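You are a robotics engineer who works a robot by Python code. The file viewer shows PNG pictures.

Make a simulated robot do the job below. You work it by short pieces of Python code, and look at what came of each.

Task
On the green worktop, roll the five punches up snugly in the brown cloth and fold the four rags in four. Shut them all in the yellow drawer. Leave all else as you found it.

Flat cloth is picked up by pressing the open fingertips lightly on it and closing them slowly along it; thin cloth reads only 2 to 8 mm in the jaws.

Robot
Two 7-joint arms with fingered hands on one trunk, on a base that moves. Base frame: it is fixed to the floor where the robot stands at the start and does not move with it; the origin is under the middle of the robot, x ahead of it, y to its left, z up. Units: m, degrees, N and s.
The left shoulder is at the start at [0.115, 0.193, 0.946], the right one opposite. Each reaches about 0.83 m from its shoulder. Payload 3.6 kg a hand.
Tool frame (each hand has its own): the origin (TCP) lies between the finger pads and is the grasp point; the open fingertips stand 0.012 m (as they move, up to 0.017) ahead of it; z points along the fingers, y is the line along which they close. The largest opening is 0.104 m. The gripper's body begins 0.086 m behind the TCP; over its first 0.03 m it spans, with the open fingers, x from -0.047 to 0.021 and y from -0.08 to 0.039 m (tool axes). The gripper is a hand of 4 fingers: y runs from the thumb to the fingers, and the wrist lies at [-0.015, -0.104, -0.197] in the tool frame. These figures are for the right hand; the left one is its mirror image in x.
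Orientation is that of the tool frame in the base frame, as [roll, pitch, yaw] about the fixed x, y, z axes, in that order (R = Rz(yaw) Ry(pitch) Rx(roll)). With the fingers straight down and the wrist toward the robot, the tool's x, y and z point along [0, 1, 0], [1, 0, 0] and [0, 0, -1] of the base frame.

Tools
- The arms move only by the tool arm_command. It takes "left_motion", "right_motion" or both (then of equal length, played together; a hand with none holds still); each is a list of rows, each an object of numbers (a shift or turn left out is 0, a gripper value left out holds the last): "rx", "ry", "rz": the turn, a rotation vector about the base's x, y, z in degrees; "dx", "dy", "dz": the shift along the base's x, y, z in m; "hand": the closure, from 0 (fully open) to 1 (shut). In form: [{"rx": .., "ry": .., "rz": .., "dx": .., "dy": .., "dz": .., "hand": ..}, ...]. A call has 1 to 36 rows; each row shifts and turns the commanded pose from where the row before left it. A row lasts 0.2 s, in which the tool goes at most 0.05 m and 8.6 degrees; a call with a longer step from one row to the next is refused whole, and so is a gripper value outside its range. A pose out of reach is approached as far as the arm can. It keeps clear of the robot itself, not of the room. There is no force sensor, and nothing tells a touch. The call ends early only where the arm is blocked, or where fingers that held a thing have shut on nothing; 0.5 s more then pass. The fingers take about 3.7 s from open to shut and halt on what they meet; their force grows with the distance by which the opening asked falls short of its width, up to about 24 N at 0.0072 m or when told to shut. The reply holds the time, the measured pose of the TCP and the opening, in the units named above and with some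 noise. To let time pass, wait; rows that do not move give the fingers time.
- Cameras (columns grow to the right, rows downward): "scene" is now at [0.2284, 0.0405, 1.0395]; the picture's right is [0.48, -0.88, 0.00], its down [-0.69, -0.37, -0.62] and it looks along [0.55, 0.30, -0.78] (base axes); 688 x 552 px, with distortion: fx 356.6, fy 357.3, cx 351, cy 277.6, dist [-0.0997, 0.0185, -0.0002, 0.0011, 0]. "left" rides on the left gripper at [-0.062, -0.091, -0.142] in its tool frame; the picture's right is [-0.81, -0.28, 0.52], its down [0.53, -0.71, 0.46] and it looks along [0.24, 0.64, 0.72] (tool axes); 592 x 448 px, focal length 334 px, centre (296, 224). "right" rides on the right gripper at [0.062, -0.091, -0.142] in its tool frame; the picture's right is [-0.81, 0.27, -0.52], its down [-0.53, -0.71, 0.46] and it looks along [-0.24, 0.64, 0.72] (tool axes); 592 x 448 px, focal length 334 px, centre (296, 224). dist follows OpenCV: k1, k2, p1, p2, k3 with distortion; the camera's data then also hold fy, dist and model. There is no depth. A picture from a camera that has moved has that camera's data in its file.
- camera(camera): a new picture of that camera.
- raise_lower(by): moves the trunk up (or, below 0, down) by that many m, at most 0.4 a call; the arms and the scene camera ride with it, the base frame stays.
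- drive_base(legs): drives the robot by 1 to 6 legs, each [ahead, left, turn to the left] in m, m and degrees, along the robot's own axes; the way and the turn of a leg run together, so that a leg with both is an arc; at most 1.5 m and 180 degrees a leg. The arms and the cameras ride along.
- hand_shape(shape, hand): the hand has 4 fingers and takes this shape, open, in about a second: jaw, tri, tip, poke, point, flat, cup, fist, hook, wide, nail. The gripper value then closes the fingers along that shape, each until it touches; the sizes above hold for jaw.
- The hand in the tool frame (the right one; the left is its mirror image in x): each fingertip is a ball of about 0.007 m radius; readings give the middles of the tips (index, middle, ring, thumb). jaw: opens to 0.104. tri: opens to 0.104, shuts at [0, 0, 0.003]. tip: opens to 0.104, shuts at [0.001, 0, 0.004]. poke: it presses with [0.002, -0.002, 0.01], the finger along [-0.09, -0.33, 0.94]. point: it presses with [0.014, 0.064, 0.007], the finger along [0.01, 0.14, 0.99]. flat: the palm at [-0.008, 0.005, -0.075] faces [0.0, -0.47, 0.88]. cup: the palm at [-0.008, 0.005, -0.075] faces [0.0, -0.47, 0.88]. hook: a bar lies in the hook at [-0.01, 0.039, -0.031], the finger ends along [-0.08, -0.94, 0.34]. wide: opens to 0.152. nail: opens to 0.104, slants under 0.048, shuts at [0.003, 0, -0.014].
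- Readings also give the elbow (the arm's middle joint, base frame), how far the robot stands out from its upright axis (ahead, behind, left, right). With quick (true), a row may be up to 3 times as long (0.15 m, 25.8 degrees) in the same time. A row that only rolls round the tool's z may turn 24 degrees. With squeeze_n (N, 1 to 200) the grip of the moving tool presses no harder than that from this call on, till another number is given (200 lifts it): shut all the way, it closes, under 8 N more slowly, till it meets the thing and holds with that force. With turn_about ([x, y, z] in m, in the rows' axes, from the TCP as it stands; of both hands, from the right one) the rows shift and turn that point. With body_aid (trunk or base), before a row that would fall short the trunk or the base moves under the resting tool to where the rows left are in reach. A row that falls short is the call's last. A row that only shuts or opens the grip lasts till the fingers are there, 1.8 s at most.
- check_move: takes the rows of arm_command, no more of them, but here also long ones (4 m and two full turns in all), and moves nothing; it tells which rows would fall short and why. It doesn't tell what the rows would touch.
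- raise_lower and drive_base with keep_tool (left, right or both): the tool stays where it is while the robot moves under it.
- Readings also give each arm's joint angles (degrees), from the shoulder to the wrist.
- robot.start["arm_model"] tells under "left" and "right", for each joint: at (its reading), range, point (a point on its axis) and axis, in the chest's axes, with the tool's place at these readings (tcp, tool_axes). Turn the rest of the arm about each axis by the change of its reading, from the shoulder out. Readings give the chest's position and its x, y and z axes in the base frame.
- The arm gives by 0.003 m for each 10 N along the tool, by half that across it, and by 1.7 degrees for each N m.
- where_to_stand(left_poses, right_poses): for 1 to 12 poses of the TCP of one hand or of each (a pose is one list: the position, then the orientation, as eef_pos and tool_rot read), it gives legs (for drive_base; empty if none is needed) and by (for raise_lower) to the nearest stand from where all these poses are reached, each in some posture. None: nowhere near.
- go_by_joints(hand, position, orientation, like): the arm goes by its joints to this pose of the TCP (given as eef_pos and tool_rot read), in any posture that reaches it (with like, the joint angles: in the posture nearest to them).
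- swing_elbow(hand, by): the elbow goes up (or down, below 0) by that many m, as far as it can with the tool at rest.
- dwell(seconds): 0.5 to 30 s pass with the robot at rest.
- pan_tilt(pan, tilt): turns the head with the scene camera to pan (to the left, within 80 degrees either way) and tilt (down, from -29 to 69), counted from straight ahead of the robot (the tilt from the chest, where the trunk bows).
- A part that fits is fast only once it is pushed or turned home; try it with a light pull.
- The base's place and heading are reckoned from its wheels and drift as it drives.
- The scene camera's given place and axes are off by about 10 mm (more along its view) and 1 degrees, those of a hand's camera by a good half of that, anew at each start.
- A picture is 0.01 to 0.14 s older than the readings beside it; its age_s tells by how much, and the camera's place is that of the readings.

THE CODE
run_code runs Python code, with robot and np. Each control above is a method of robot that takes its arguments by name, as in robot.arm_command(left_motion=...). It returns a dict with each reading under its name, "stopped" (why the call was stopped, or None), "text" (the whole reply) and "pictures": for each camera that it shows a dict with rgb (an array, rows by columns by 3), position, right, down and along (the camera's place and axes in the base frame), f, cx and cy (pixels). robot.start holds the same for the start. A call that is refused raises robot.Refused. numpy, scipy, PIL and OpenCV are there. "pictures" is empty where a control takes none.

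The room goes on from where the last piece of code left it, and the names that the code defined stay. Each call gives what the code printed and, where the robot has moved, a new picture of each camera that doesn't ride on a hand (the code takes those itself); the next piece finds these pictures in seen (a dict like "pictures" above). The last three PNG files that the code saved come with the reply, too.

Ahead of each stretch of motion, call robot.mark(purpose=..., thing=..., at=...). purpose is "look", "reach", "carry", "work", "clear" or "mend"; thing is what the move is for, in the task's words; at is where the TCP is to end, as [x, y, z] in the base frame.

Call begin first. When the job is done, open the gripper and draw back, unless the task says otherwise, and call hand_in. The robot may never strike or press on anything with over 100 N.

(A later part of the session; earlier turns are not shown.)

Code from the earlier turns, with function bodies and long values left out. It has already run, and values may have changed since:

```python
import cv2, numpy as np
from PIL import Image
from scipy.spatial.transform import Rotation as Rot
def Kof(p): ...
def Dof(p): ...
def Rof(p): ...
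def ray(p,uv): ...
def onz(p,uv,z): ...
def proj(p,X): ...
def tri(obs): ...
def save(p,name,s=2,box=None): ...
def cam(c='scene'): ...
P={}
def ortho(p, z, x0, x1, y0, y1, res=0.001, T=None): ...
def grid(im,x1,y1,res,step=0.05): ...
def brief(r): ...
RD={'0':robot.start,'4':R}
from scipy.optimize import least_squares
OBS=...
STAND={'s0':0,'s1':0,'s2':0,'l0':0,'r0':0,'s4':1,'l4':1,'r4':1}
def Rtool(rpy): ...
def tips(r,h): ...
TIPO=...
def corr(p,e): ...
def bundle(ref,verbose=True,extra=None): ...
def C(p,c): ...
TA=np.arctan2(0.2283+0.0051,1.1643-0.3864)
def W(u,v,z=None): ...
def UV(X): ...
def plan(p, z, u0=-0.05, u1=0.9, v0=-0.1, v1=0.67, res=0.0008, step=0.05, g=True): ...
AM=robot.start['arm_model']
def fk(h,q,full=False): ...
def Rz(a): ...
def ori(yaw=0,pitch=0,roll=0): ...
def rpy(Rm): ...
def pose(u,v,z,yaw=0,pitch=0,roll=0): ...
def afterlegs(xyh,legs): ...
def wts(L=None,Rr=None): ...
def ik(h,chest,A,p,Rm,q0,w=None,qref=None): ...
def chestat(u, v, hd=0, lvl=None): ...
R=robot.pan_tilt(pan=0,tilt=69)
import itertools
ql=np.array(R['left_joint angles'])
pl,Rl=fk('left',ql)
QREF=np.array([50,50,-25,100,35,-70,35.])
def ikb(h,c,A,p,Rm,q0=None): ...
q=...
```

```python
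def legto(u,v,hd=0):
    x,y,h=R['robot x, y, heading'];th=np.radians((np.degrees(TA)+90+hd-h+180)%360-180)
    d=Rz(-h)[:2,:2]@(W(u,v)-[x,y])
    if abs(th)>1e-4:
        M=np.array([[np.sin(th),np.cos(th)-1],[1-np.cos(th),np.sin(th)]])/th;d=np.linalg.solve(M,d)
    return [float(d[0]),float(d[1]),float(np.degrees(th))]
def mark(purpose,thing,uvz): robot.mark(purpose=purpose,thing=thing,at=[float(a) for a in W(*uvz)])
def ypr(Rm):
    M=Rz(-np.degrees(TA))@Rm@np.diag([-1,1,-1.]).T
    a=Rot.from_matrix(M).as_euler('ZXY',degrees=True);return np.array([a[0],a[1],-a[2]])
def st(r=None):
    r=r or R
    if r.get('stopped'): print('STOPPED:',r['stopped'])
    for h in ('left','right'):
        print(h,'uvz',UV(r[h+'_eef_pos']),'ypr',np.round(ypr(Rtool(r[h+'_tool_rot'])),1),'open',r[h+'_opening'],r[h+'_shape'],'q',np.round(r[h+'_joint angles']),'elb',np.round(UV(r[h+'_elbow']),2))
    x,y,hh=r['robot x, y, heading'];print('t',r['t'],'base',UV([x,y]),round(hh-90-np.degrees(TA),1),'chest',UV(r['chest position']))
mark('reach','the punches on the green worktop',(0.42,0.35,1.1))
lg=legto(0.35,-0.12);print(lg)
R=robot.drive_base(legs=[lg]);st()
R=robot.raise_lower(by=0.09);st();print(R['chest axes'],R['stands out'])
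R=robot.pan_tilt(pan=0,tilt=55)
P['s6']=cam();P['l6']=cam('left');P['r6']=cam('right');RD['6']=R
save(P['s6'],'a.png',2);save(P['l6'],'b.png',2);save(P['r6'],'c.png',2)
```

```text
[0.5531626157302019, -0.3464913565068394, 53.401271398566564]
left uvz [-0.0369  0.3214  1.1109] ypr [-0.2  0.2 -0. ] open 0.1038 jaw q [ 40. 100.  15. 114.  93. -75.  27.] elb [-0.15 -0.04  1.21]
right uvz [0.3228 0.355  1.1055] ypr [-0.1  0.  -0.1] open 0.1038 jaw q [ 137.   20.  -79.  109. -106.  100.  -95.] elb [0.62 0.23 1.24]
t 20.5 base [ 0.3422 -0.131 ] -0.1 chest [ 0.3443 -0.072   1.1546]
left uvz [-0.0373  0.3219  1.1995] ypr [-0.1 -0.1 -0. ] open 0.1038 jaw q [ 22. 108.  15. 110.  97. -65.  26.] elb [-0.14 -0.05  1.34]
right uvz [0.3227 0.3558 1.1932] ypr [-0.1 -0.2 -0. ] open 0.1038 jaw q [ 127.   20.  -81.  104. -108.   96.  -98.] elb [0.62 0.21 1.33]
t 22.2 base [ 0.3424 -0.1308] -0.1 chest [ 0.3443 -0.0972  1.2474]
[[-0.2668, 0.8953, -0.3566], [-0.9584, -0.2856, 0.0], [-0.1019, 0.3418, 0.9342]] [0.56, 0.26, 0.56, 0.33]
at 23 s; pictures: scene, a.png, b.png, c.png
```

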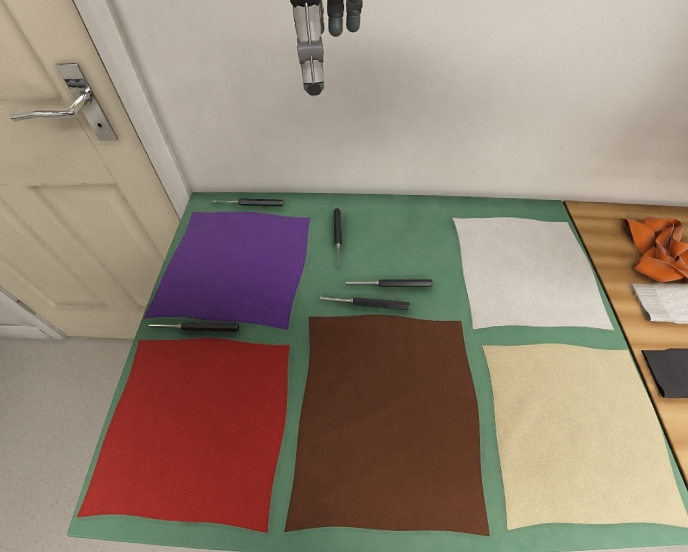

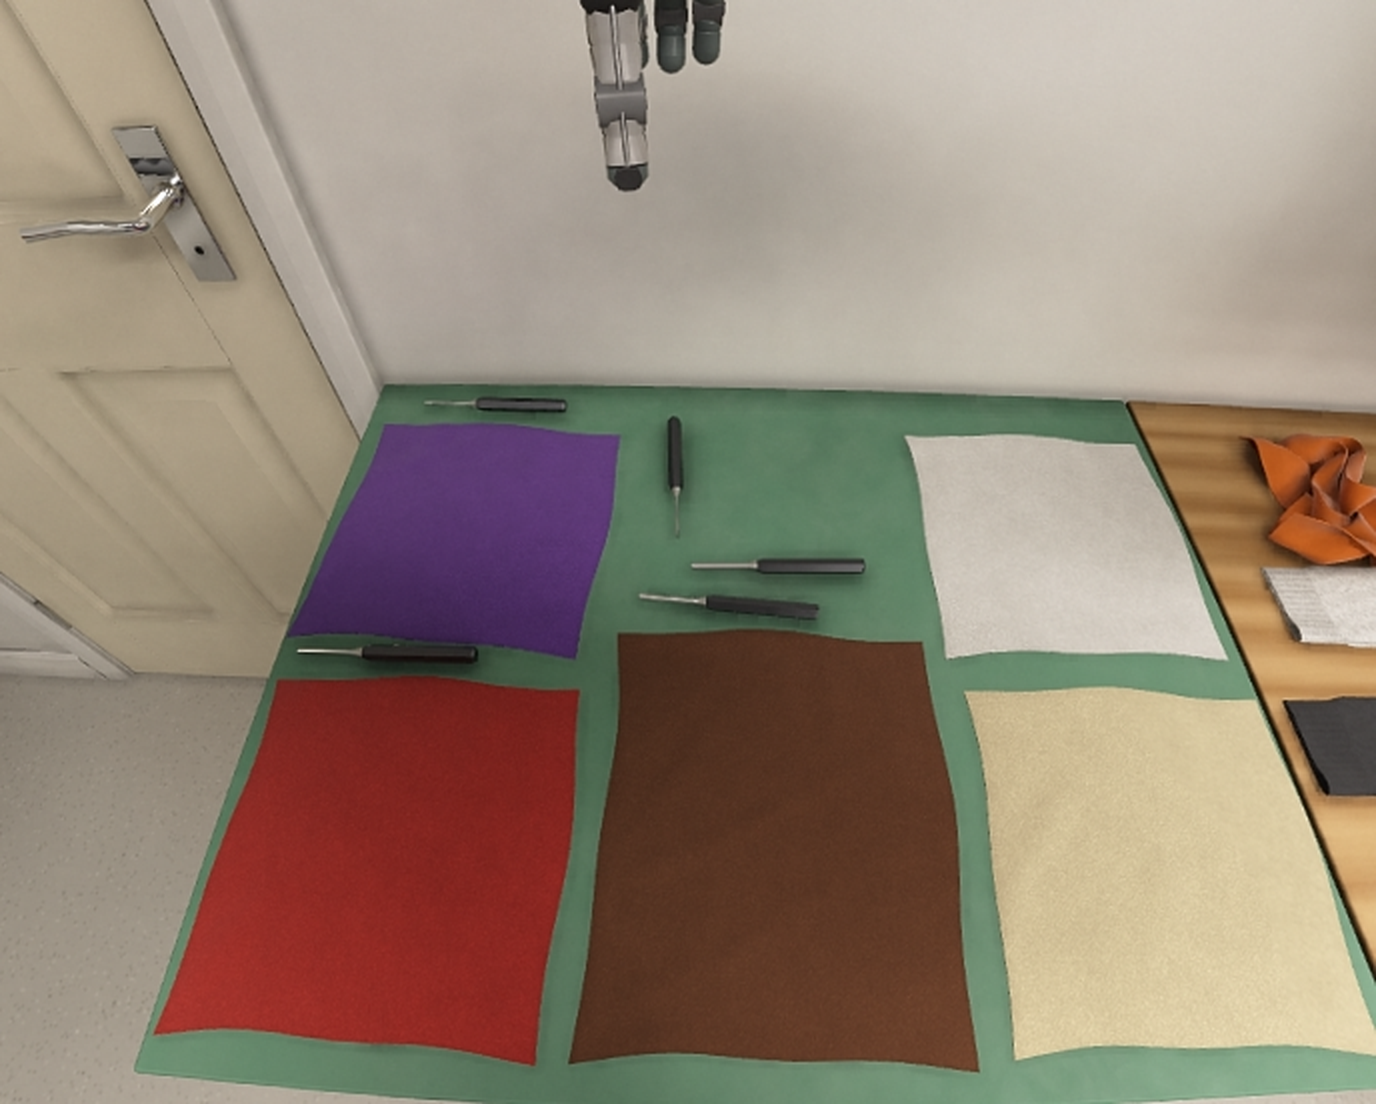

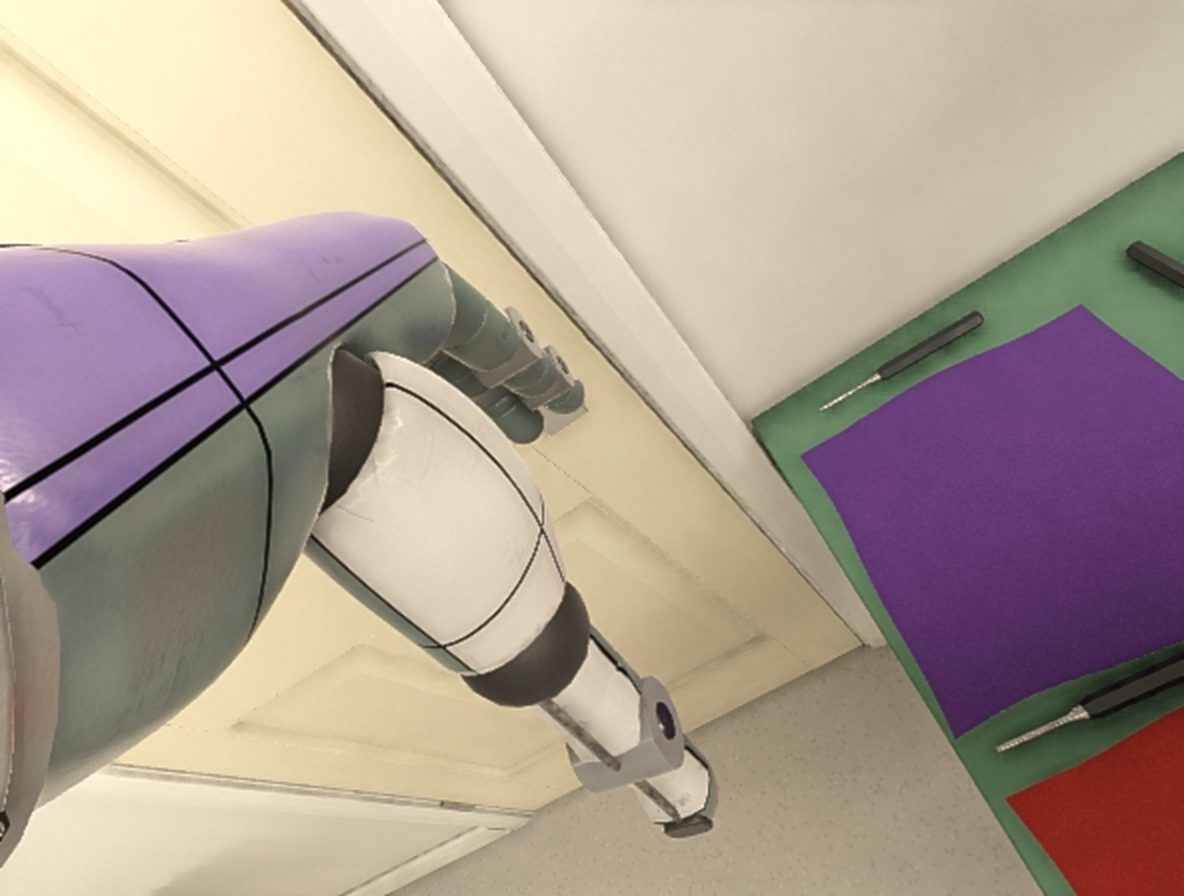

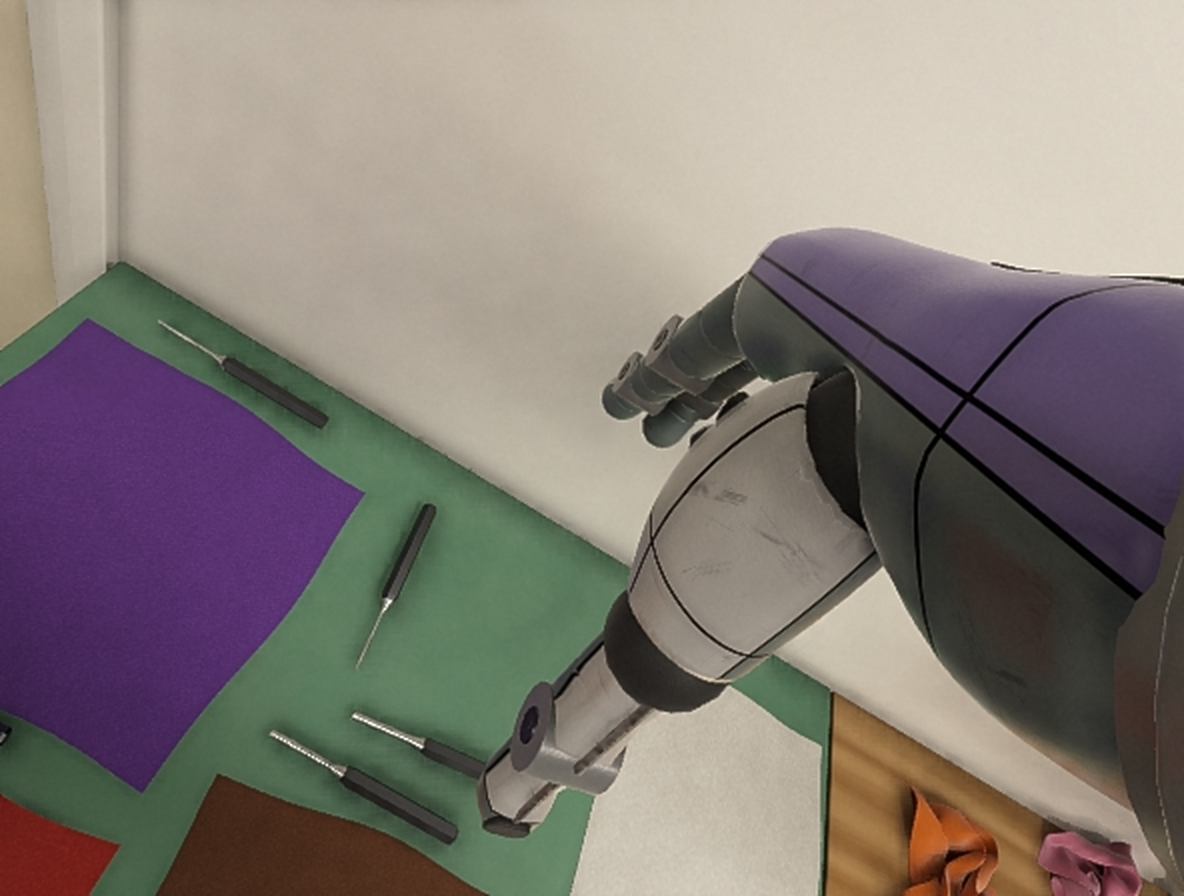

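```python
OBS['s6']=(2,dict(rFL=(154,1034),rFR=(536,1066),rBL=(277,679),rBR=(579,689),pFL=(288,636),pFR=(576,659),pBL=(384,424),pBR=(620,435),bFL=(569,1063),bFR=(979,1072),bBL=(618,633),bBR=(922,642),cFL=(1014,1060),cBL=(964,690),cBR=(1256,700),wFL=(946,659),wFR=(1227,659),wBL=(904,435),wBR=(1138,444)))
OBS['l6']=(2,dict(pBL=(801,457),pBR=(1081,304),pFL=(955,738),rBL=(1005,799)))
OBS['r6']=(2,dict(pBL=(87,318),pBR=(365,493),pFR=(142,793),rBR=(120,846),bBL=(218,773),wBR=(822,745)))
OBS['s5']=(2,dict(rFL=(311,412),rFR=(556,195),rBL=(120,253),rBR=(351,80),pFL=(87,236),pFR=(326,72),bFL=(571,177),bFR=(757,31),bBL=(339,46),cFL=(769,14)))
STAND.update(s6=2,l6=2,r6=2,s5=1)
OBS['r4'][1].pop('cBR',None)
TIPO+=[('s6',tips(RD['6'],'right')[3],(627/2,170/2)),('s6',tips(RD['6'],'right')[1],(671/2,58/2)),('s6',tips(RD['6'],'right')[2],(706/2,50/2))]
TIPO=[t for t in TIPO if not(t[0] in('l0','r0') and t[2][1]>400)]
E,ZT,PT=bundle(2)
q=C(P['s6'],'s')
cs=onz(q,np.array([(135,1071),(384,384),(1127,401),(1000,1102),(400,1097)])/2,ZT);print(UV(cs))
for n in PT: print(n,UV(PT[n]))
Image.fromarray(plan(q,ZT+0.006,res=0.0007)).save('a.png')
Image.fromarray(plan(C(P['r6'],'r'),ZT+0.006,0,0.55,0.27,0.65,res=0.0004,step=0.02)).save('b.png')
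Image.fromarray(plan(q,ZT+0.006,0,0.55,0.27,0.65,res=0.0004,step=0.02)).save('c.png')
```

```text
s0 0.45 0.94
s1 0.67 1.72
s2 0.35 0.74
s4 1.53 8.25
l4 0.32 0.91
r4 0.38 1.06
l0 0.49 0.88
r0 0.3 0.62
s6 0.65 2.19
l6 0.42 0.84
r6 0.36 0.91
s5 0.46 1.11
tip s0 [-0.4 -1.9]
tip s0 [1.  1.1]
tip s0 [-0.9  1.6]
tip s1 [2.3 1.5]
tip s1 [-0.6  1.7]
tip s2 [-0.3  1.8]
tip s4 [-0.8 -1.7]
tip s4 [-0.4  0.8]
tip s4 [-0.8  0. ]
tip l0 [2.  1.5]
tip r0 [-0.6  1.6]
tip s6 [-0.  -1.8]
tip s6 [ 0.6 -0.1]
tip s6 [ 1.1 -1.2]
z 0.8004294543395839 0.0008408139534653828
s [ 0.0078 -0.0025  0.0259] [ 0.3191 -0.0703 -1.0897] [0.0005 0.0005 0.0004]
l [-0.0049  0.006   0.0008] [-0.0719  0.1174 -0.0678] [0.001  0.0008 0.0008]
r [ 0.002  0.002 -0.003] [-0.5787  0.2038  0.2783] [0.001  0.001  0.0008]
odo [-0.0035 -0.0038  0.0117 -0.0016 -0.0013  0.0043]
[[ 0.0004 -0.0033  0.8004]
 [-0.0005  0.6244  0.8004]
 [ 0.8209  0.6205  0.8004]
 [ 0.5387 -0.0013  0.8004]
 [ 0.1746 -0.0042  0.8004]]
bBL [0.2847 0.3212]
bBR [0.5352 0.3173]
bFL [0.2758 0.0188]
bFR [0.5275 0.0156]
cBL [0.5645 0.2721]
cBR [0.8127 0.2641]
cFL [0.5522 0.021 ]
cFR [0.8036 0.0154]
pBL [0.0204 0.5614]
pBR [0.2685 0.5491]
pFL [0.0031 0.3106]
pFR [0.2517 0.2973]
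rBL [0.009 0.27 ]
rBR [0.2574 0.2695]
rFL [0.0062 0.0175]
rFR [0.2542 0.0173]
wBL [0.5618 0.5541]
wBR [0.81   0.5551]
wFL [0.5553 0.3021]
wFR [0.8022 0.3018]
at 23 s; pictures: a.png, b.png, c.png
```

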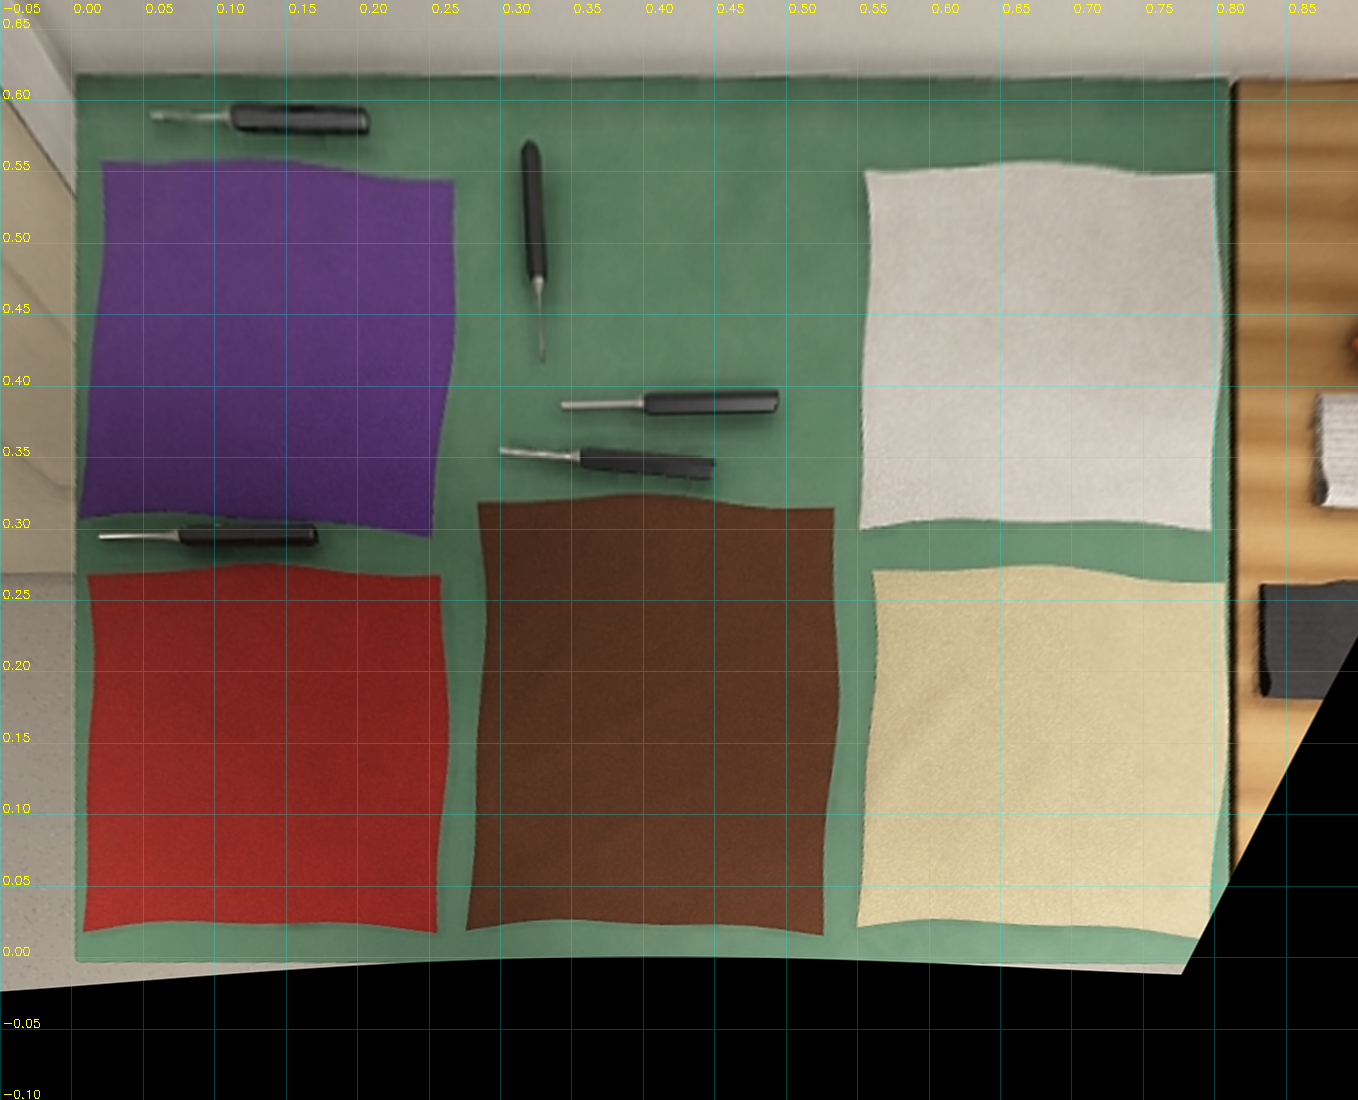

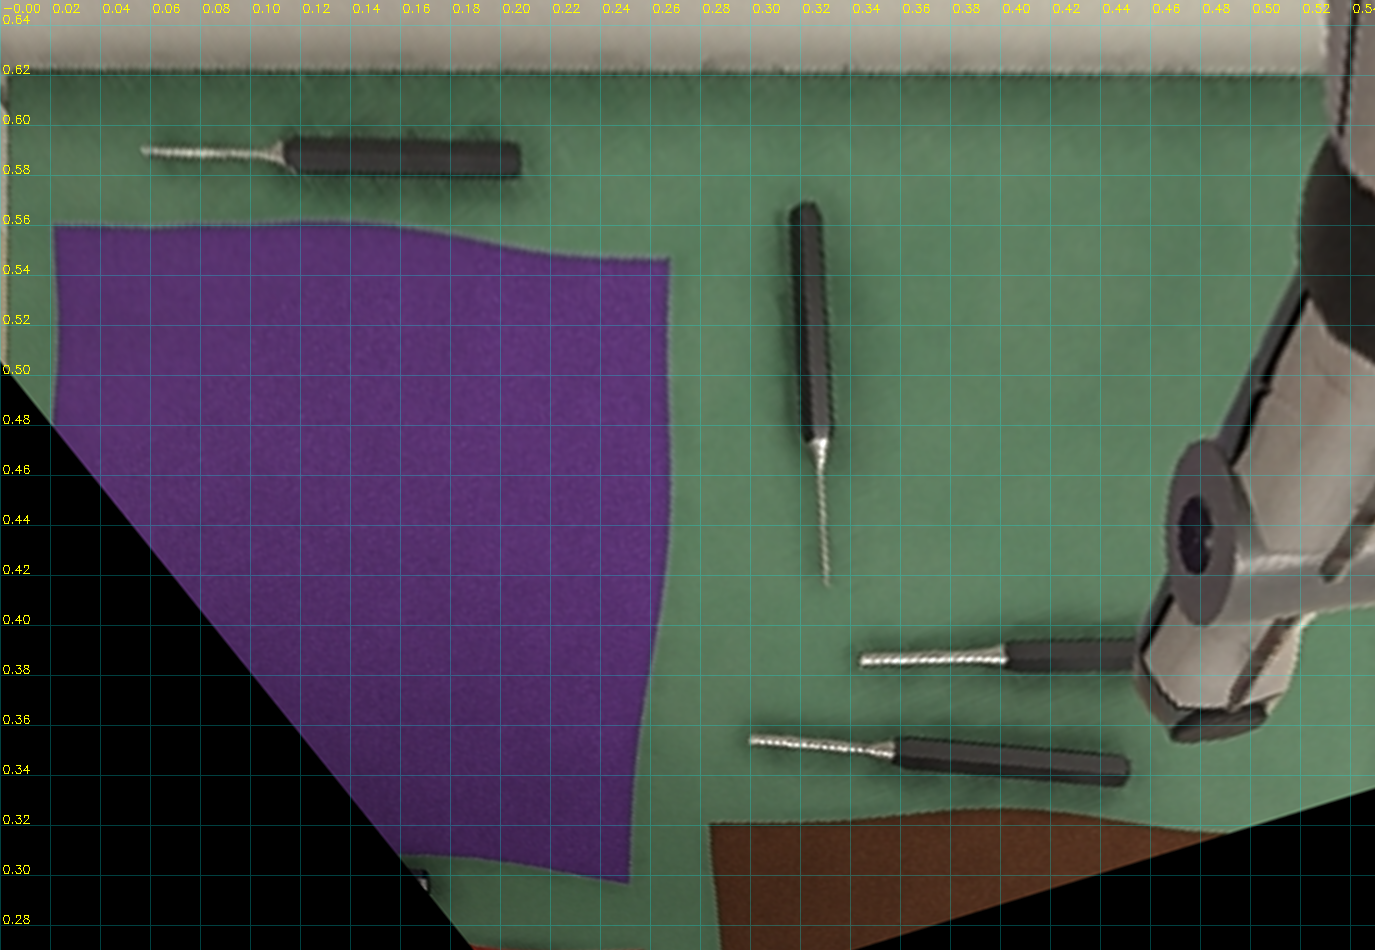

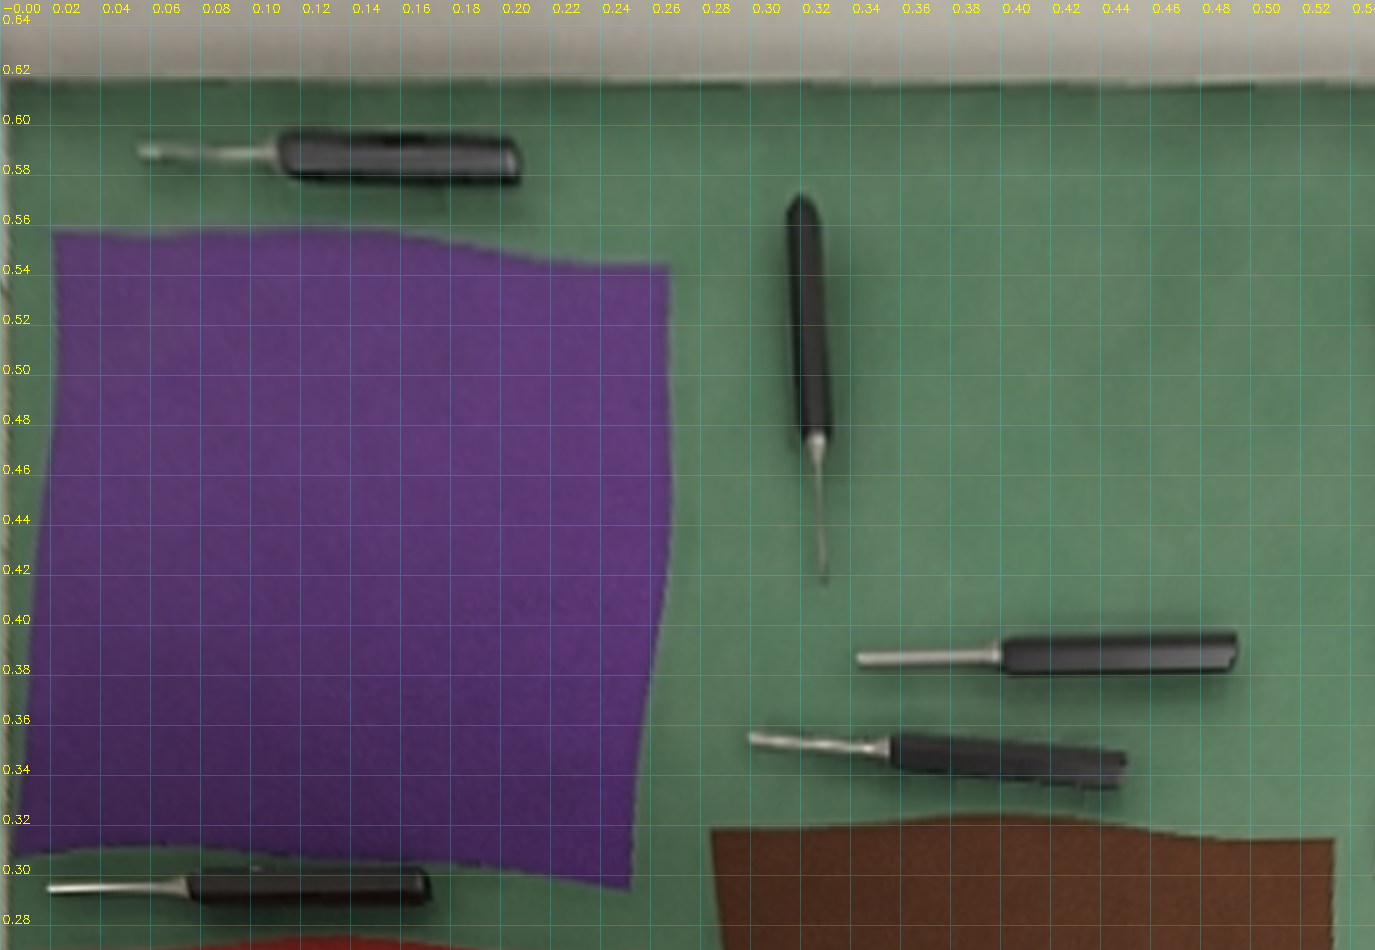

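```python
def chestnow(r=None):
    r=r or R
    return np.array(r['chest position']),np.array(r['chest axes']).T
c,A=chestnow()
for tgt in [(0.42,0.335,0.92),(0.50,0.30,0.95)]:
    q1,e,pts=ikb('right',c,A,W(*tgt),ori(-5));print(np.round(q1),e)
    q0=np.array(R['right_joint angles'])
    for s in np.linspace(0,1,11):
        p,Rm,pts,ax=fk('right',q0+(q1-q0)*s,True);p=A@p+c;Rm=A@Rm
        tp=p+np.array(R['right_fingertips'])@Rm.T
        print(round(s,1),UV(p),'tips vmax',round(UV(tp)[:,1].max(),3),'wrist',UV(A@pts[5]+c),'elb',UV(A@pts[3]+c))
for h,ps in (('left',[(0.16,0.587,0.81,0,25),(0.16,0.587,0.81,0,10),(0.16,0.57,0.81,0,0),(0.125,0.297,0.81,0,0),(0.42,0.22,0.81,0,0),(0.42,0.22,0.83,0,0)]),('right',[(0.324,0.52,0.81,93,0),(0.324,0.5,0.81,93,0),(0.324,0.51,0.81,93,0,10),(0.324,0.505,0.86,93,0,10),(0.445,0.39,0.81,0,0),(0.42,0.22,0.81,0,0)])):
    for p in ps:
        q,e,pts=ikb(h,c,A,W(*p[:3]),ori(*p[3:]))
        print('  ',h,p,np.round(q),round(e,1),np.round(UV(pts[3]),2))
```

```text
[ 87.  38. -87. 120.  31. -87.  88.] 0.0008790102832149033
0.0 [0.3225 0.3548 1.195 ] tips vmax 0.414 wrist [0.3377 0.2505 1.3923] elb [0.6176 0.2094 1.3311]
0.1 [0.2504 0.306  1.1679] tips vmax 0.361 wrist [0.3467 0.2598 1.3644] elb [0.627  0.2126 1.3095]
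0.2 [0.1934 0.2608 1.1822] tips vmax 0.305 wrist [0.3558 0.2666 1.336 ] elb [0.6363 0.2138 1.288 ]
0.3 [0.1594 0.245  1.2223] tips vmax 0.267 wrist [0.3648 0.2708 1.3072] elb [0.6456 0.2133 1.2666]
0.4 [0.1508 0.2682 1.2606] tips vmax 0.281 wrist [0.3737 0.2724 1.2784] elb [0.6547 0.2109 1.2455]
0.5 [0.1654 0.3204 1.2711] tips vmax 0.354 wrist [0.3826 0.2714 1.2497] elb [0.6637 0.2067 1.2248]
0.6 [0.1985 0.3793 1.2409] tips vmax 0.412 wrist [0.3914 0.2679 1.2214] elb [0.6726 0.2008 1.2049]
0.7 [0.2444 0.4211 1.1734] tips vmax 0.431 wrist [0.4002 0.2618 1.1938] elb [0.6813 0.1932 1.1857]
0.8 [0.2985 0.4293 1.084 ] tips vmax 0.47 wrist [0.4088 0.2534 1.1671] elb [0.6899 0.1842 1.1675]
0.9 [0.3577 0.3989 0.993 ] tips vmax 0.46 wrist [0.4174 0.2426 1.1415] elb [0.6984 0.1736 1.1504]
1.0 [0.42  0.335 0.92 ] tips vmax 0.393 wrist [0.4258 0.2297 1.1173] elb [0.7067 0.1618 1.1346]
[ 84.  56. -81. 134.  33. -85.  83.] 0.0015909328173539879
0.0 [0.3225 0.3548 1.195 ] tips vmax 0.414 wrist [0.3377 0.2505 1.3923] elb [0.6176 0.2094 1.3311]
0.1 [0.2597 0.3048 1.1696] tips vmax 0.36 wrist [0.3569 0.2586 1.3657] elb [0.6364 0.2099 1.3079]
0.2 [0.2118 0.2586 1.1865] tips vmax 0.303 wrist [0.3758 0.2636 1.3386] elb [0.6547 0.2074 1.2851]
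0.3 [0.1872 0.2415 1.2299] tips vmax 0.264 wrist [0.3943 0.2653 1.3112] elb [0.6726 0.2021 1.2629]
0.4 [0.1888 0.263  1.2718] tips vmax 0.274 wrist [0.4122 0.2638 1.2841] elb [0.6899 0.194  1.2417]
0.5 [0.2143 0.313  1.286 ] tips vmax 0.344 wrist [0.4296 0.2591 1.2576] elb [0.7067 0.1833 1.2221]
0.6 [0.2581 0.3691 1.2592] tips vmax 0.4 wrist [0.4463 0.2514 1.2321] elb [0.7228 0.1702 1.2041]
0.7 [0.3133 0.4071 1.1945] tips vmax 0.416 wrist [0.4624 0.2408 1.208 ] elb [0.7382 0.155  1.1883]
0.8 [0.3742 0.41   1.1075] tips vmax 0.449 wrist [0.4777 0.2277 1.1856] elb [0.7527 0.1381 1.1748]
0.9 [0.4371 0.3726 1.0193] tips vmax 0.433 wrist [0.4922 0.2122 1.1653] elb [0.7665 0.1197 1.1638]
1.0 [0.5  0.3  0.95] tips vmax 0.358 wrist [0.5058 0.1947 1.1473] elb [0.7793 0.1002 1.1556]
   left (0.16, 0.587, 0.81, 0, 25) [ 64.  19. -48.  49.  -5. -23.  56.] 0.0 [0.07 0.14 1.03]
   left (0.16, 0.587, 0.81, 0, 10) [ 75.  16. -56.  38.  29. -32.  31.] 0.0 [0.09 0.18 1.07]
   left (0.16, 0.57, 0.81, 0, 0) [ 79.  14. -56.  33.  40. -41.  21.] 0.0 [0.1  0.19 1.09]
   left (0.125, 0.297, 0.81, 0, 0) [ 34.  54. -45. 118.  16. -62.  57.] 0.0 [-0.09 -0.01  1.05]
   left (0.42, 0.22, 0.81, 0, 0) [ 27.   2. -57. 109. -25. -90.  53.] 0.0 [ 0.17 -0.03  0.93]
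   left (0.42, 0.22, 0.83, 0, 0) [ 26.   0. -56. 112. -26. -93.  50.] 0.0 [ 0.18 -0.03  0.93]
   right (0.324, 0.52, 0.81, 93, 0) [ 86.  -5. -59.  11.  92. -59. -93.] 47.6 [0.48 0.21 1.13]
   right (0.324, 0.5, 0.81, 93, 0) [ 87.  -5. -67.  11. 100. -60. -92.] 34.6 [0.48 0.21 1.12]
   right (0.324, 0.51, 0.81, 93, 0, 10) [ 86.  -5. -63.  11.  97. -55. -99.] 19.6 [0.48 0.21 1.12]
   right (0.324, 0.505, 0.86, 93, 0, 10) [ 90.  -6. -59.  11.  93. -62. -95.] 4.1 [0.48 0.21 1.15]
   right (0.445, 0.39, 0.81, 0, 0) [ 57.  31. -60.  97.  15. -70.  59.] 0.0 [0.68 0.1  1.02]
   right (0.42, 0.22, 0.81, 0, 0) [ 14.  19. -37. 127. -13. -81.  41.] 0.0 [ 0.62 -0.09  0.94]
at 23 s; pictures: none, as the robot has not moved
```

```python
from scipy.spatial.transform import Slerp
CMD={}
def sync(hs=('left','right')):
    for h in hs:
        g=CMD[h][2] if h in CMD else 0.0
        CMD[h]=[np.array(R[h+'_eef_pos'],float),Rtool(R[h+'_tool_rot']),g]
def wp(u,v,z,yaw=0,pitch=0,roll=0,op=None,sp=0.04,n=None,g=None):
    if op is not None: g=float(np.clip(1-op/0.104,0,1))
    return dict(p=W(u,v,z),R=ori(yaw,pitch,roll),g=g,sp=sp,n=n)
def path(h,wps,smooth=1,lead=0):
    p,Rm,g=CMD[h];S=[(p,Rm,g)]*(1+lead)
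    for w in wps:
        g1=g if w['g'] is None else w['g']
        rv=Rot.from_matrix(w['R']@Rm.T).as_rotvec()
        n=w['n'] or max(1,int(np.ceil(max(np.linalg.norm(w['p']-p)/w['sp'],np.degrees(np.linalg.norm(rv))/8.0)-1e-6)))
        for i in range(1,n+1):
            s=i/n;S.append((p+(w['p']-p)*s,Rot.from_rotvec(rv*s).as_matrix()@Rm,g+(g1-g)*s))
        p,Rm,g=w['p'],w['R'],g1
    for _ in range(smooth):
        T=[S[0]]
        for i in range(1,len(S)-1):
            T.append((S[i-1][0]*.25+S[i][0]*.5+S[i+1][0]*.25,Rot.from_matrix([S[i-1][1],S[i][1],S[i+1][1]]).mean([1,2,1]).as_matrix(),S[i][2]))
        S=T+[S[-1]]
    return S
def rows(S):
    out=[]
    for a,b in zip(S[:-1],S[1:]):
        d=b[0]-a[0];rv=np.degrees(Rot.from_matrix(b[1]@a[1].T).as_rotvec())
        out.append(dict(dx=float(d[0]),dy=float(d[1]),dz=float(d[2]),rx=float(rv[0]),ry=float(rv[1]),rz=float(rv[2]),hand=float(np.clip(b[2],0,1))))
    return out
def go(L=None,Rt=None,smooth=1,dry=False,leadL=0,leadR=0,show=True,**kw):
    global R
    S={}
    if L: S['left']=path('left',L,smooth,leadL)
    if Rt: S['right']=path('right',Rt,smooth,leadR)
    n=max(len(s) for s in S.values())
    for h in S: S[h]=S[h]+[S[h][-1]]*(n-len(S[h]))
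    RW={h:rows(S[h]) for h in S}
    if n-1<=36:
        c=robot.check_move(**{h+'_motion':RW[h] for h in S})
        ok='every row is in reach' in c['text']
        if dry or not ok: print('rows',n-1,c['text'] if not ok else 'in reach')
        if dry: return ok
        if not ok: raise RuntimeError('check failed')
    elif dry: print('too long to check',n-1);return None
    for i in range(0,n-1,36):
        R=robot.arm_command(**{h+'_motion':RW[h][i:i+36] for h in S},**kw)
        for h in S: CMD[h]=list(S[h][min(i+36,n-1)])
        if R['stopped']:
            st();sync(list(S));raise RuntimeError('stopped: '+str(R['stopped']))
    if show:
        st()
        for h in S: print(' err',h,np.round((UV(R[h+'_eef_pos'])-UV(CMD[h][0]))*1000,1),'tips z',np.round(tips(R,h)[:,2]-0.007,4))
    return R
sync()
mark('reach','the punch between the red and purple rags',(0.12,0.293,0.87))
R=robot.hand_shape(shape='nail',hand='left');print(R['left_fingertips']);sync()
go(L=[wp(0.12,0.293,0.87,op=0.024,sp=0.027)])
print(R['left_fingertips'])
mark('reach','the nearest punch behind the brown cloth',(0.40,0.346,0.92))
c,A=chestnow();q1,e,pts=ikb('right',c,A,W(0.40,0.346,0.92),ori(-5),q0=np.array([50,25,-55,110,5,-80,60.]));print(q1)
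R=robot.go_by_joints(hand='right',position=[float(a) for a in W(0.40,0.346,0.92)],orientation=rpy(ori(-5)),like=[float(a) for a in q1]);st();sync(['right'])
P['l7']=cam('left');P['r7']=cam('right');save(P['l7'],'a.png',2);save(P['r7'],'b.png',2)
```

```text
[[-0.0005, 0.0583, 0.002], [0.0083, -0.0027, -0.0465], [0.0254, -0.0066, -0.0522], [-0.0007, -0.0588, 0.0016]]
left uvz [0.1194 0.2933 0.8705] ypr [-0.1  0.1 -0. ] open 0.0261 nail q [-54. 126.  32. 127.  17. -51. 110.] elb [-0.09  0.12  1.27]
right uvz [0.3226 0.3545 1.1954] ypr [-0.1  0.  -0. ] open 0.1038 jaw q [ 127.   20.  -81.  104. -108.   97.  -98.] elb [0.62 0.21 1.33]
t 28.5 base [ 0.3424 -0.1308] -0.1 chest [ 0.3441 -0.0982  1.2481]
 err left [-0.6  0.3  0.5] tips z [0.8773 0.9116 0.9193 0.8797]
[[-0.0026, 0.0182, -0.0138], [0.0088, -0.0044, -0.0481], [0.0245, -0.0071, -0.0558], [-0.0024, -0.0215, -0.0162]]
[ 88.4013  33.892  -88.5728 116.0388  31.4618 -86.8491  88.808 ]
left uvz [0.1195 0.2933 0.8707] ypr [-0.1  0.1 -0. ] open 0.0238 nail q [-55. 126.  32. 127.  17. -51. 110.] elb [-0.09  0.12  1.27]
right uvz [0.3997 0.3457 0.9203] ypr [-5.  -0.1  0.1] open 0.1038 jaw q [ 85.  34. -85. 116.  30. -88.  86.] elb [0.69 0.17 1.12]
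t 32.7 base [ 0.3424 -0.1308] -0.1 chest [ 0.3443 -0.0982  1.2484]
at 33 s; pictures: scene, a.png, b.png
```

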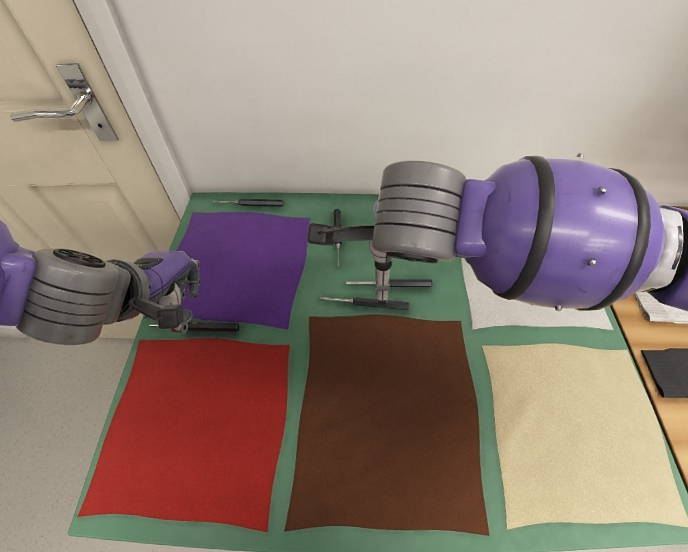

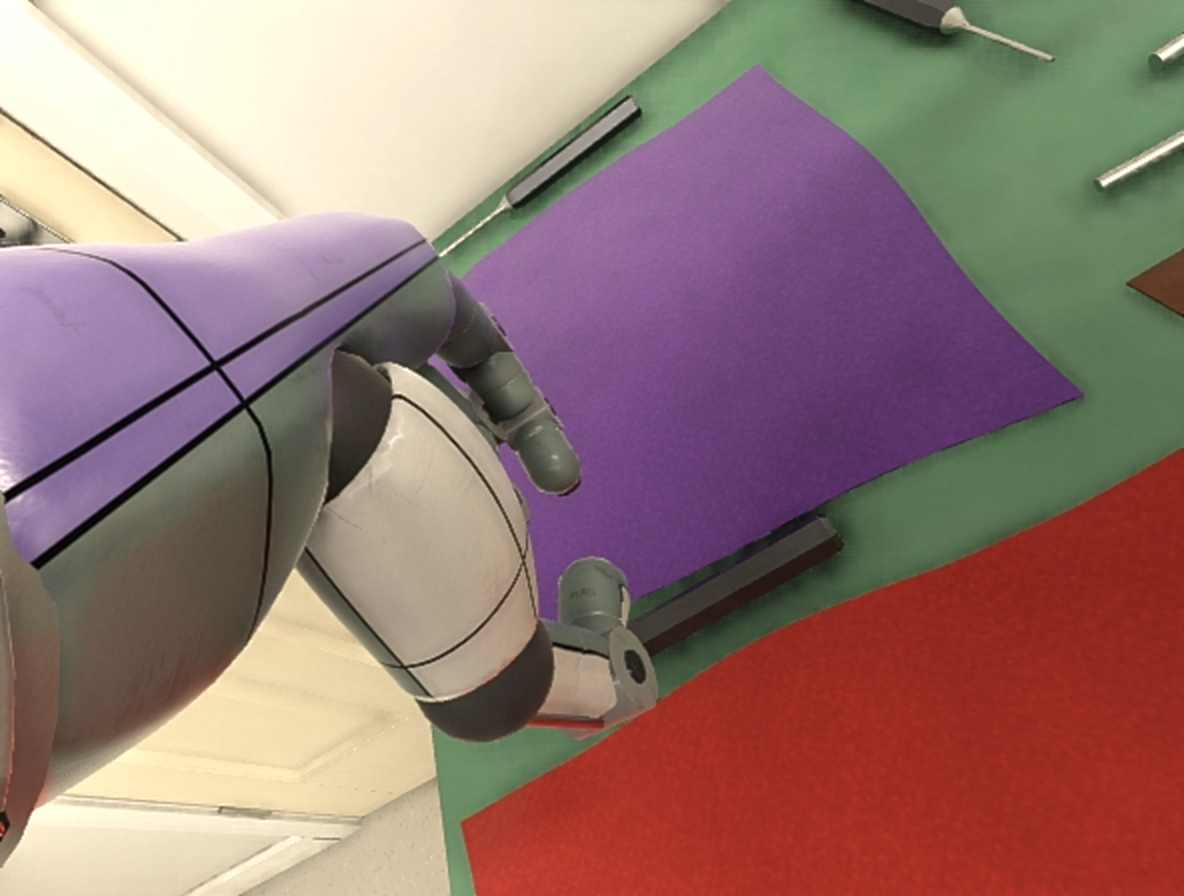

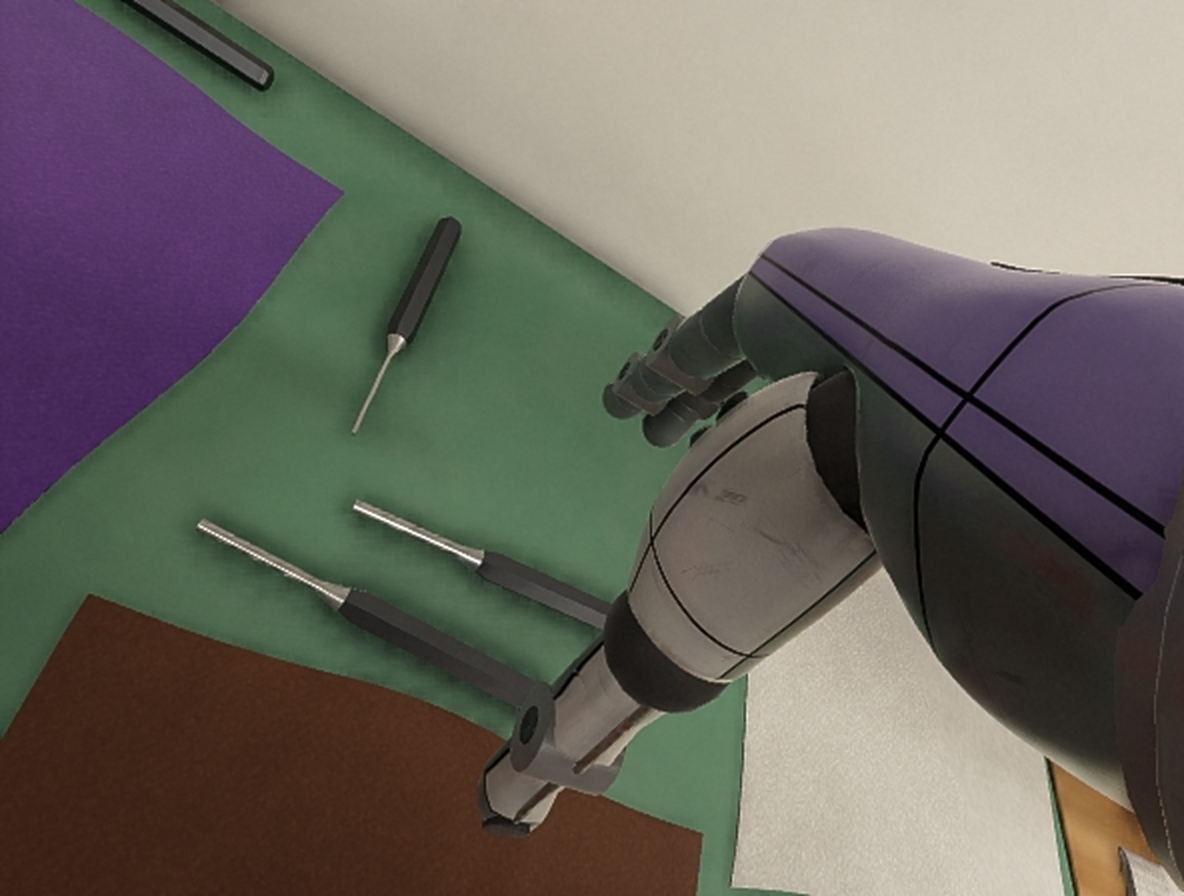

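```python
OBS['l7']=(2,dict(pBR=(757,65),pFR=(1083,396),bBL=(1127,284),rBL=(461,822)))
OBS['r7']=(2,dict(pBR=(344,193),bBL=(89,594),bBR=(703,833),wFL=(731,887)))
STAND.update(l7=2,r7=2)
OBS['s4'][1].pop('cBR',None)
E,ZT,PT=bundle(2)
Image.fromarray(plan(C(P['l7'],'l'),ZT+0.005,0,0.4,0.24,0.64,res=0.0004,step=0.02)).save('a.png')
Image.fromarray(plan(C(P['r7'],'r'),ZT+0.005,0.2,0.56,0.27,0.65,res=0.0004,step=0.02)).save('b.png')
for nm,a,b in (('Ctip',(354,433),(358,667)),('Dtip',(200,524),(271,734)),('Etip',(356,505),(353,716))):
    X,e=tri([(C(P['r7'],'r'),np.array(a)/2),(C(P['r6'],'r'),np.array(b)/2)]);print(nm,UV(X),e)
for nm,a,b in (('Ctip',(354,433),(1053,59)),('Dtip',(200,524),(1100,184)),('Etip',(356,505),(1156,61))):
    X,e=tri([(C(P['r7'],'r'),np.array(a)/2),(C(P['l7'],'l'),np.array(b)/2)]);print(nm,UV(X),e)
print(R['left_fingertips'])
```

```text
s0 0.48 0.99
s1 0.71 2.0
s2 0.37 0.92
s4 0.48 1.29
l4 0.34 0.89
r4 0.39 1.08
l0 0.65 1.7
r0 0.48 1.1
s6 0.71 2.55
l6 0.39 0.82
r6 0.35 0.86
s5 0.49 1.09
l7 0.46 0.79
r7 0.56 1.31
tip s0 [-0.3 -1.3]
tip s0 [1.5 1.7]
tip s0 [-0.5  2.2]
tip s1 [2.4 1.9]
tip s1 [-0.7  2.1]
tip s2 [-0.   2.2]
tip s4 [-0.5 -1.3]
tip s4 [-0.2  1.2]
tip s4 [-0.6  0.5]
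tip l0 [1.5 0.7]
tip r0 [-0.1  0.5]
tip s6 [ 0.3 -1.2]
tip s6 [0.8 0.5]
tip s6 [ 1.2 -0.5]
z 0.8013057329852316 0.0007513703172833839
s [ 0.0075 -0.0025  0.0256] [ 0.3603 -0.0527 -1.0804] [0.0005 0.0005 0.0004]
l [-0.0043  0.0071  0.0009] [ 0.0701  0.0515 -0.1019] [0.0007 0.0006 0.0006]
r [ 0.0014  0.0033 -0.0028] [-0.4324  0.2597  0.3352] [0.0007 0.0008 0.0007]
odo [-0.0036 -0.0048  0.0123 -0.001  -0.0024  0.0052]
Ctip [0.3314 0.4167 0.8081] [array([0.5, 0. ]), array([-0.3, -0. ])]
Dtip [0.3009 0.353  0.8121] [array([-0.6,  0.2]), array([ 0.3, -0.1])]
Etip [0.3445 0.3839 0.8134] [array([-0.4,  0. ]), array([ 0.2, -0. ])]
Ctip [0.3311 0.4168 0.8075] [array([0. , 0.2]), array([-0.2, -0.1])]
Dtip [0.3008 0.3545 0.8085] [array([0. , 0.2]), array([-0.2, -0.1])]
Etip [0.3452 0.3871 0.8072] [array([0. , 0.1]), array([-0.1, -0. ])]
[[-0.0016, 0.0195, -0.0142], [0.0084, -0.0042, -0.0472], [0.0245, -0.0071, -0.0558], [-0.0015, -0.0196, -0.0149]]
at 33 s; pictures: a.png, b.png
```

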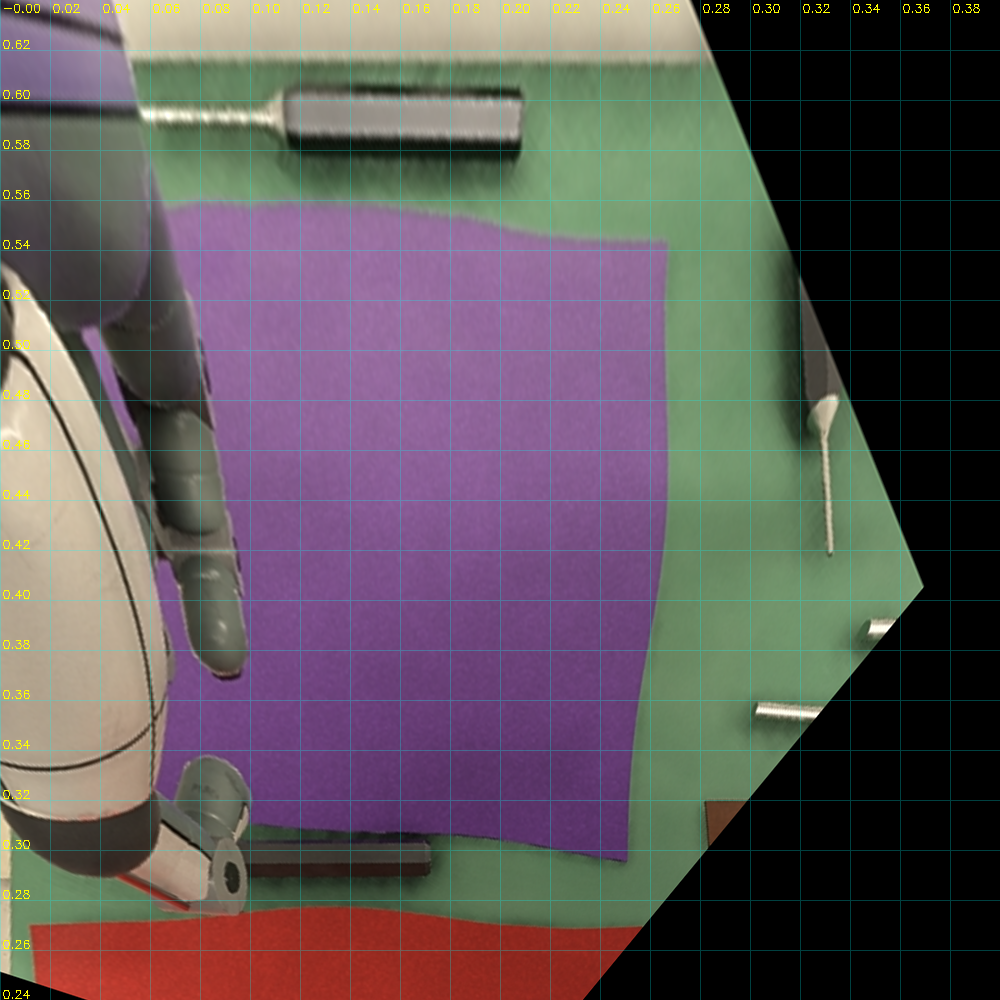

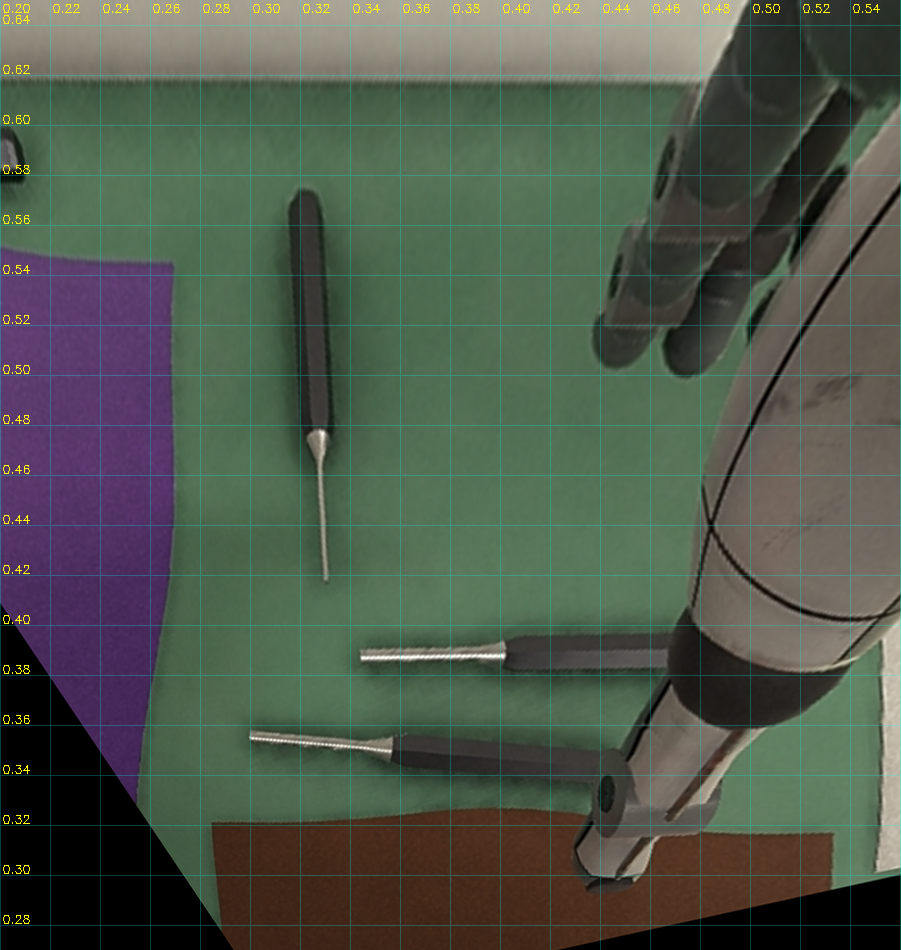

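```python
ZT=0.801
go(L=[wp(0.1185,0.2935,0.795),wp(0.1185,0.2935,0.85),wp(0.42,0.245,0.85),wp(0.42,0.245,0.797)],Rt=[wp(0.60,0.346,0.92)],dry=True)
print(robot.check_move(left_motion=rows(path('left',[wp(0.1185,0.2935,0.795),wp(0.1185,0.2935,0.85),wp(0.42,0.245,0.85),wp(0.42,0.245,0.797)])))['text'])
```

```text
rows 14 left hand would fall short: row 8, 9, 10, 11, 12, 13, 14 (row 8: joint 1, 2 at its end (1 is at the shoulder); short by 0.035 m and 0.0 degrees; another posture of the arm reaches the last pose; with body_aid the robot looks for a place from which the rows are in reach)
left fingertips at the last pose, as now bent (base frame): [[0.714, 0.369, 0.812], [0.71, 0.344, 0.845], [0.696, 0.336, 0.854], [0.725, 0.332, 0.813]]
right fingertips at the last pose, as now bent (base frame): [[0.84, 0.553, 0.917], [0.856, 0.559, 0.916], [0.872, 0.564, 0.92], [0.879, 0.442, 0.918]]
left hand would fall short: row 8, 9, 10, 11, 12, 13, 14 (row 8: joint 1, 2 at its end (1 is at the shoulder); short by 0.035 m and 0.0 degrees; another posture of the arm reaches the last pose; with body_aid the robot looks for a place from which the rows are in reach)
left fingertips at the last pose, as now bent (base frame): [[0.714, 0.369, 0.812], [0.71, 0.344, 0.845], [0.696, 0.336, 0.854], [0.725, 0.332, 0.813]]
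at 33 s; pictures: scene
```

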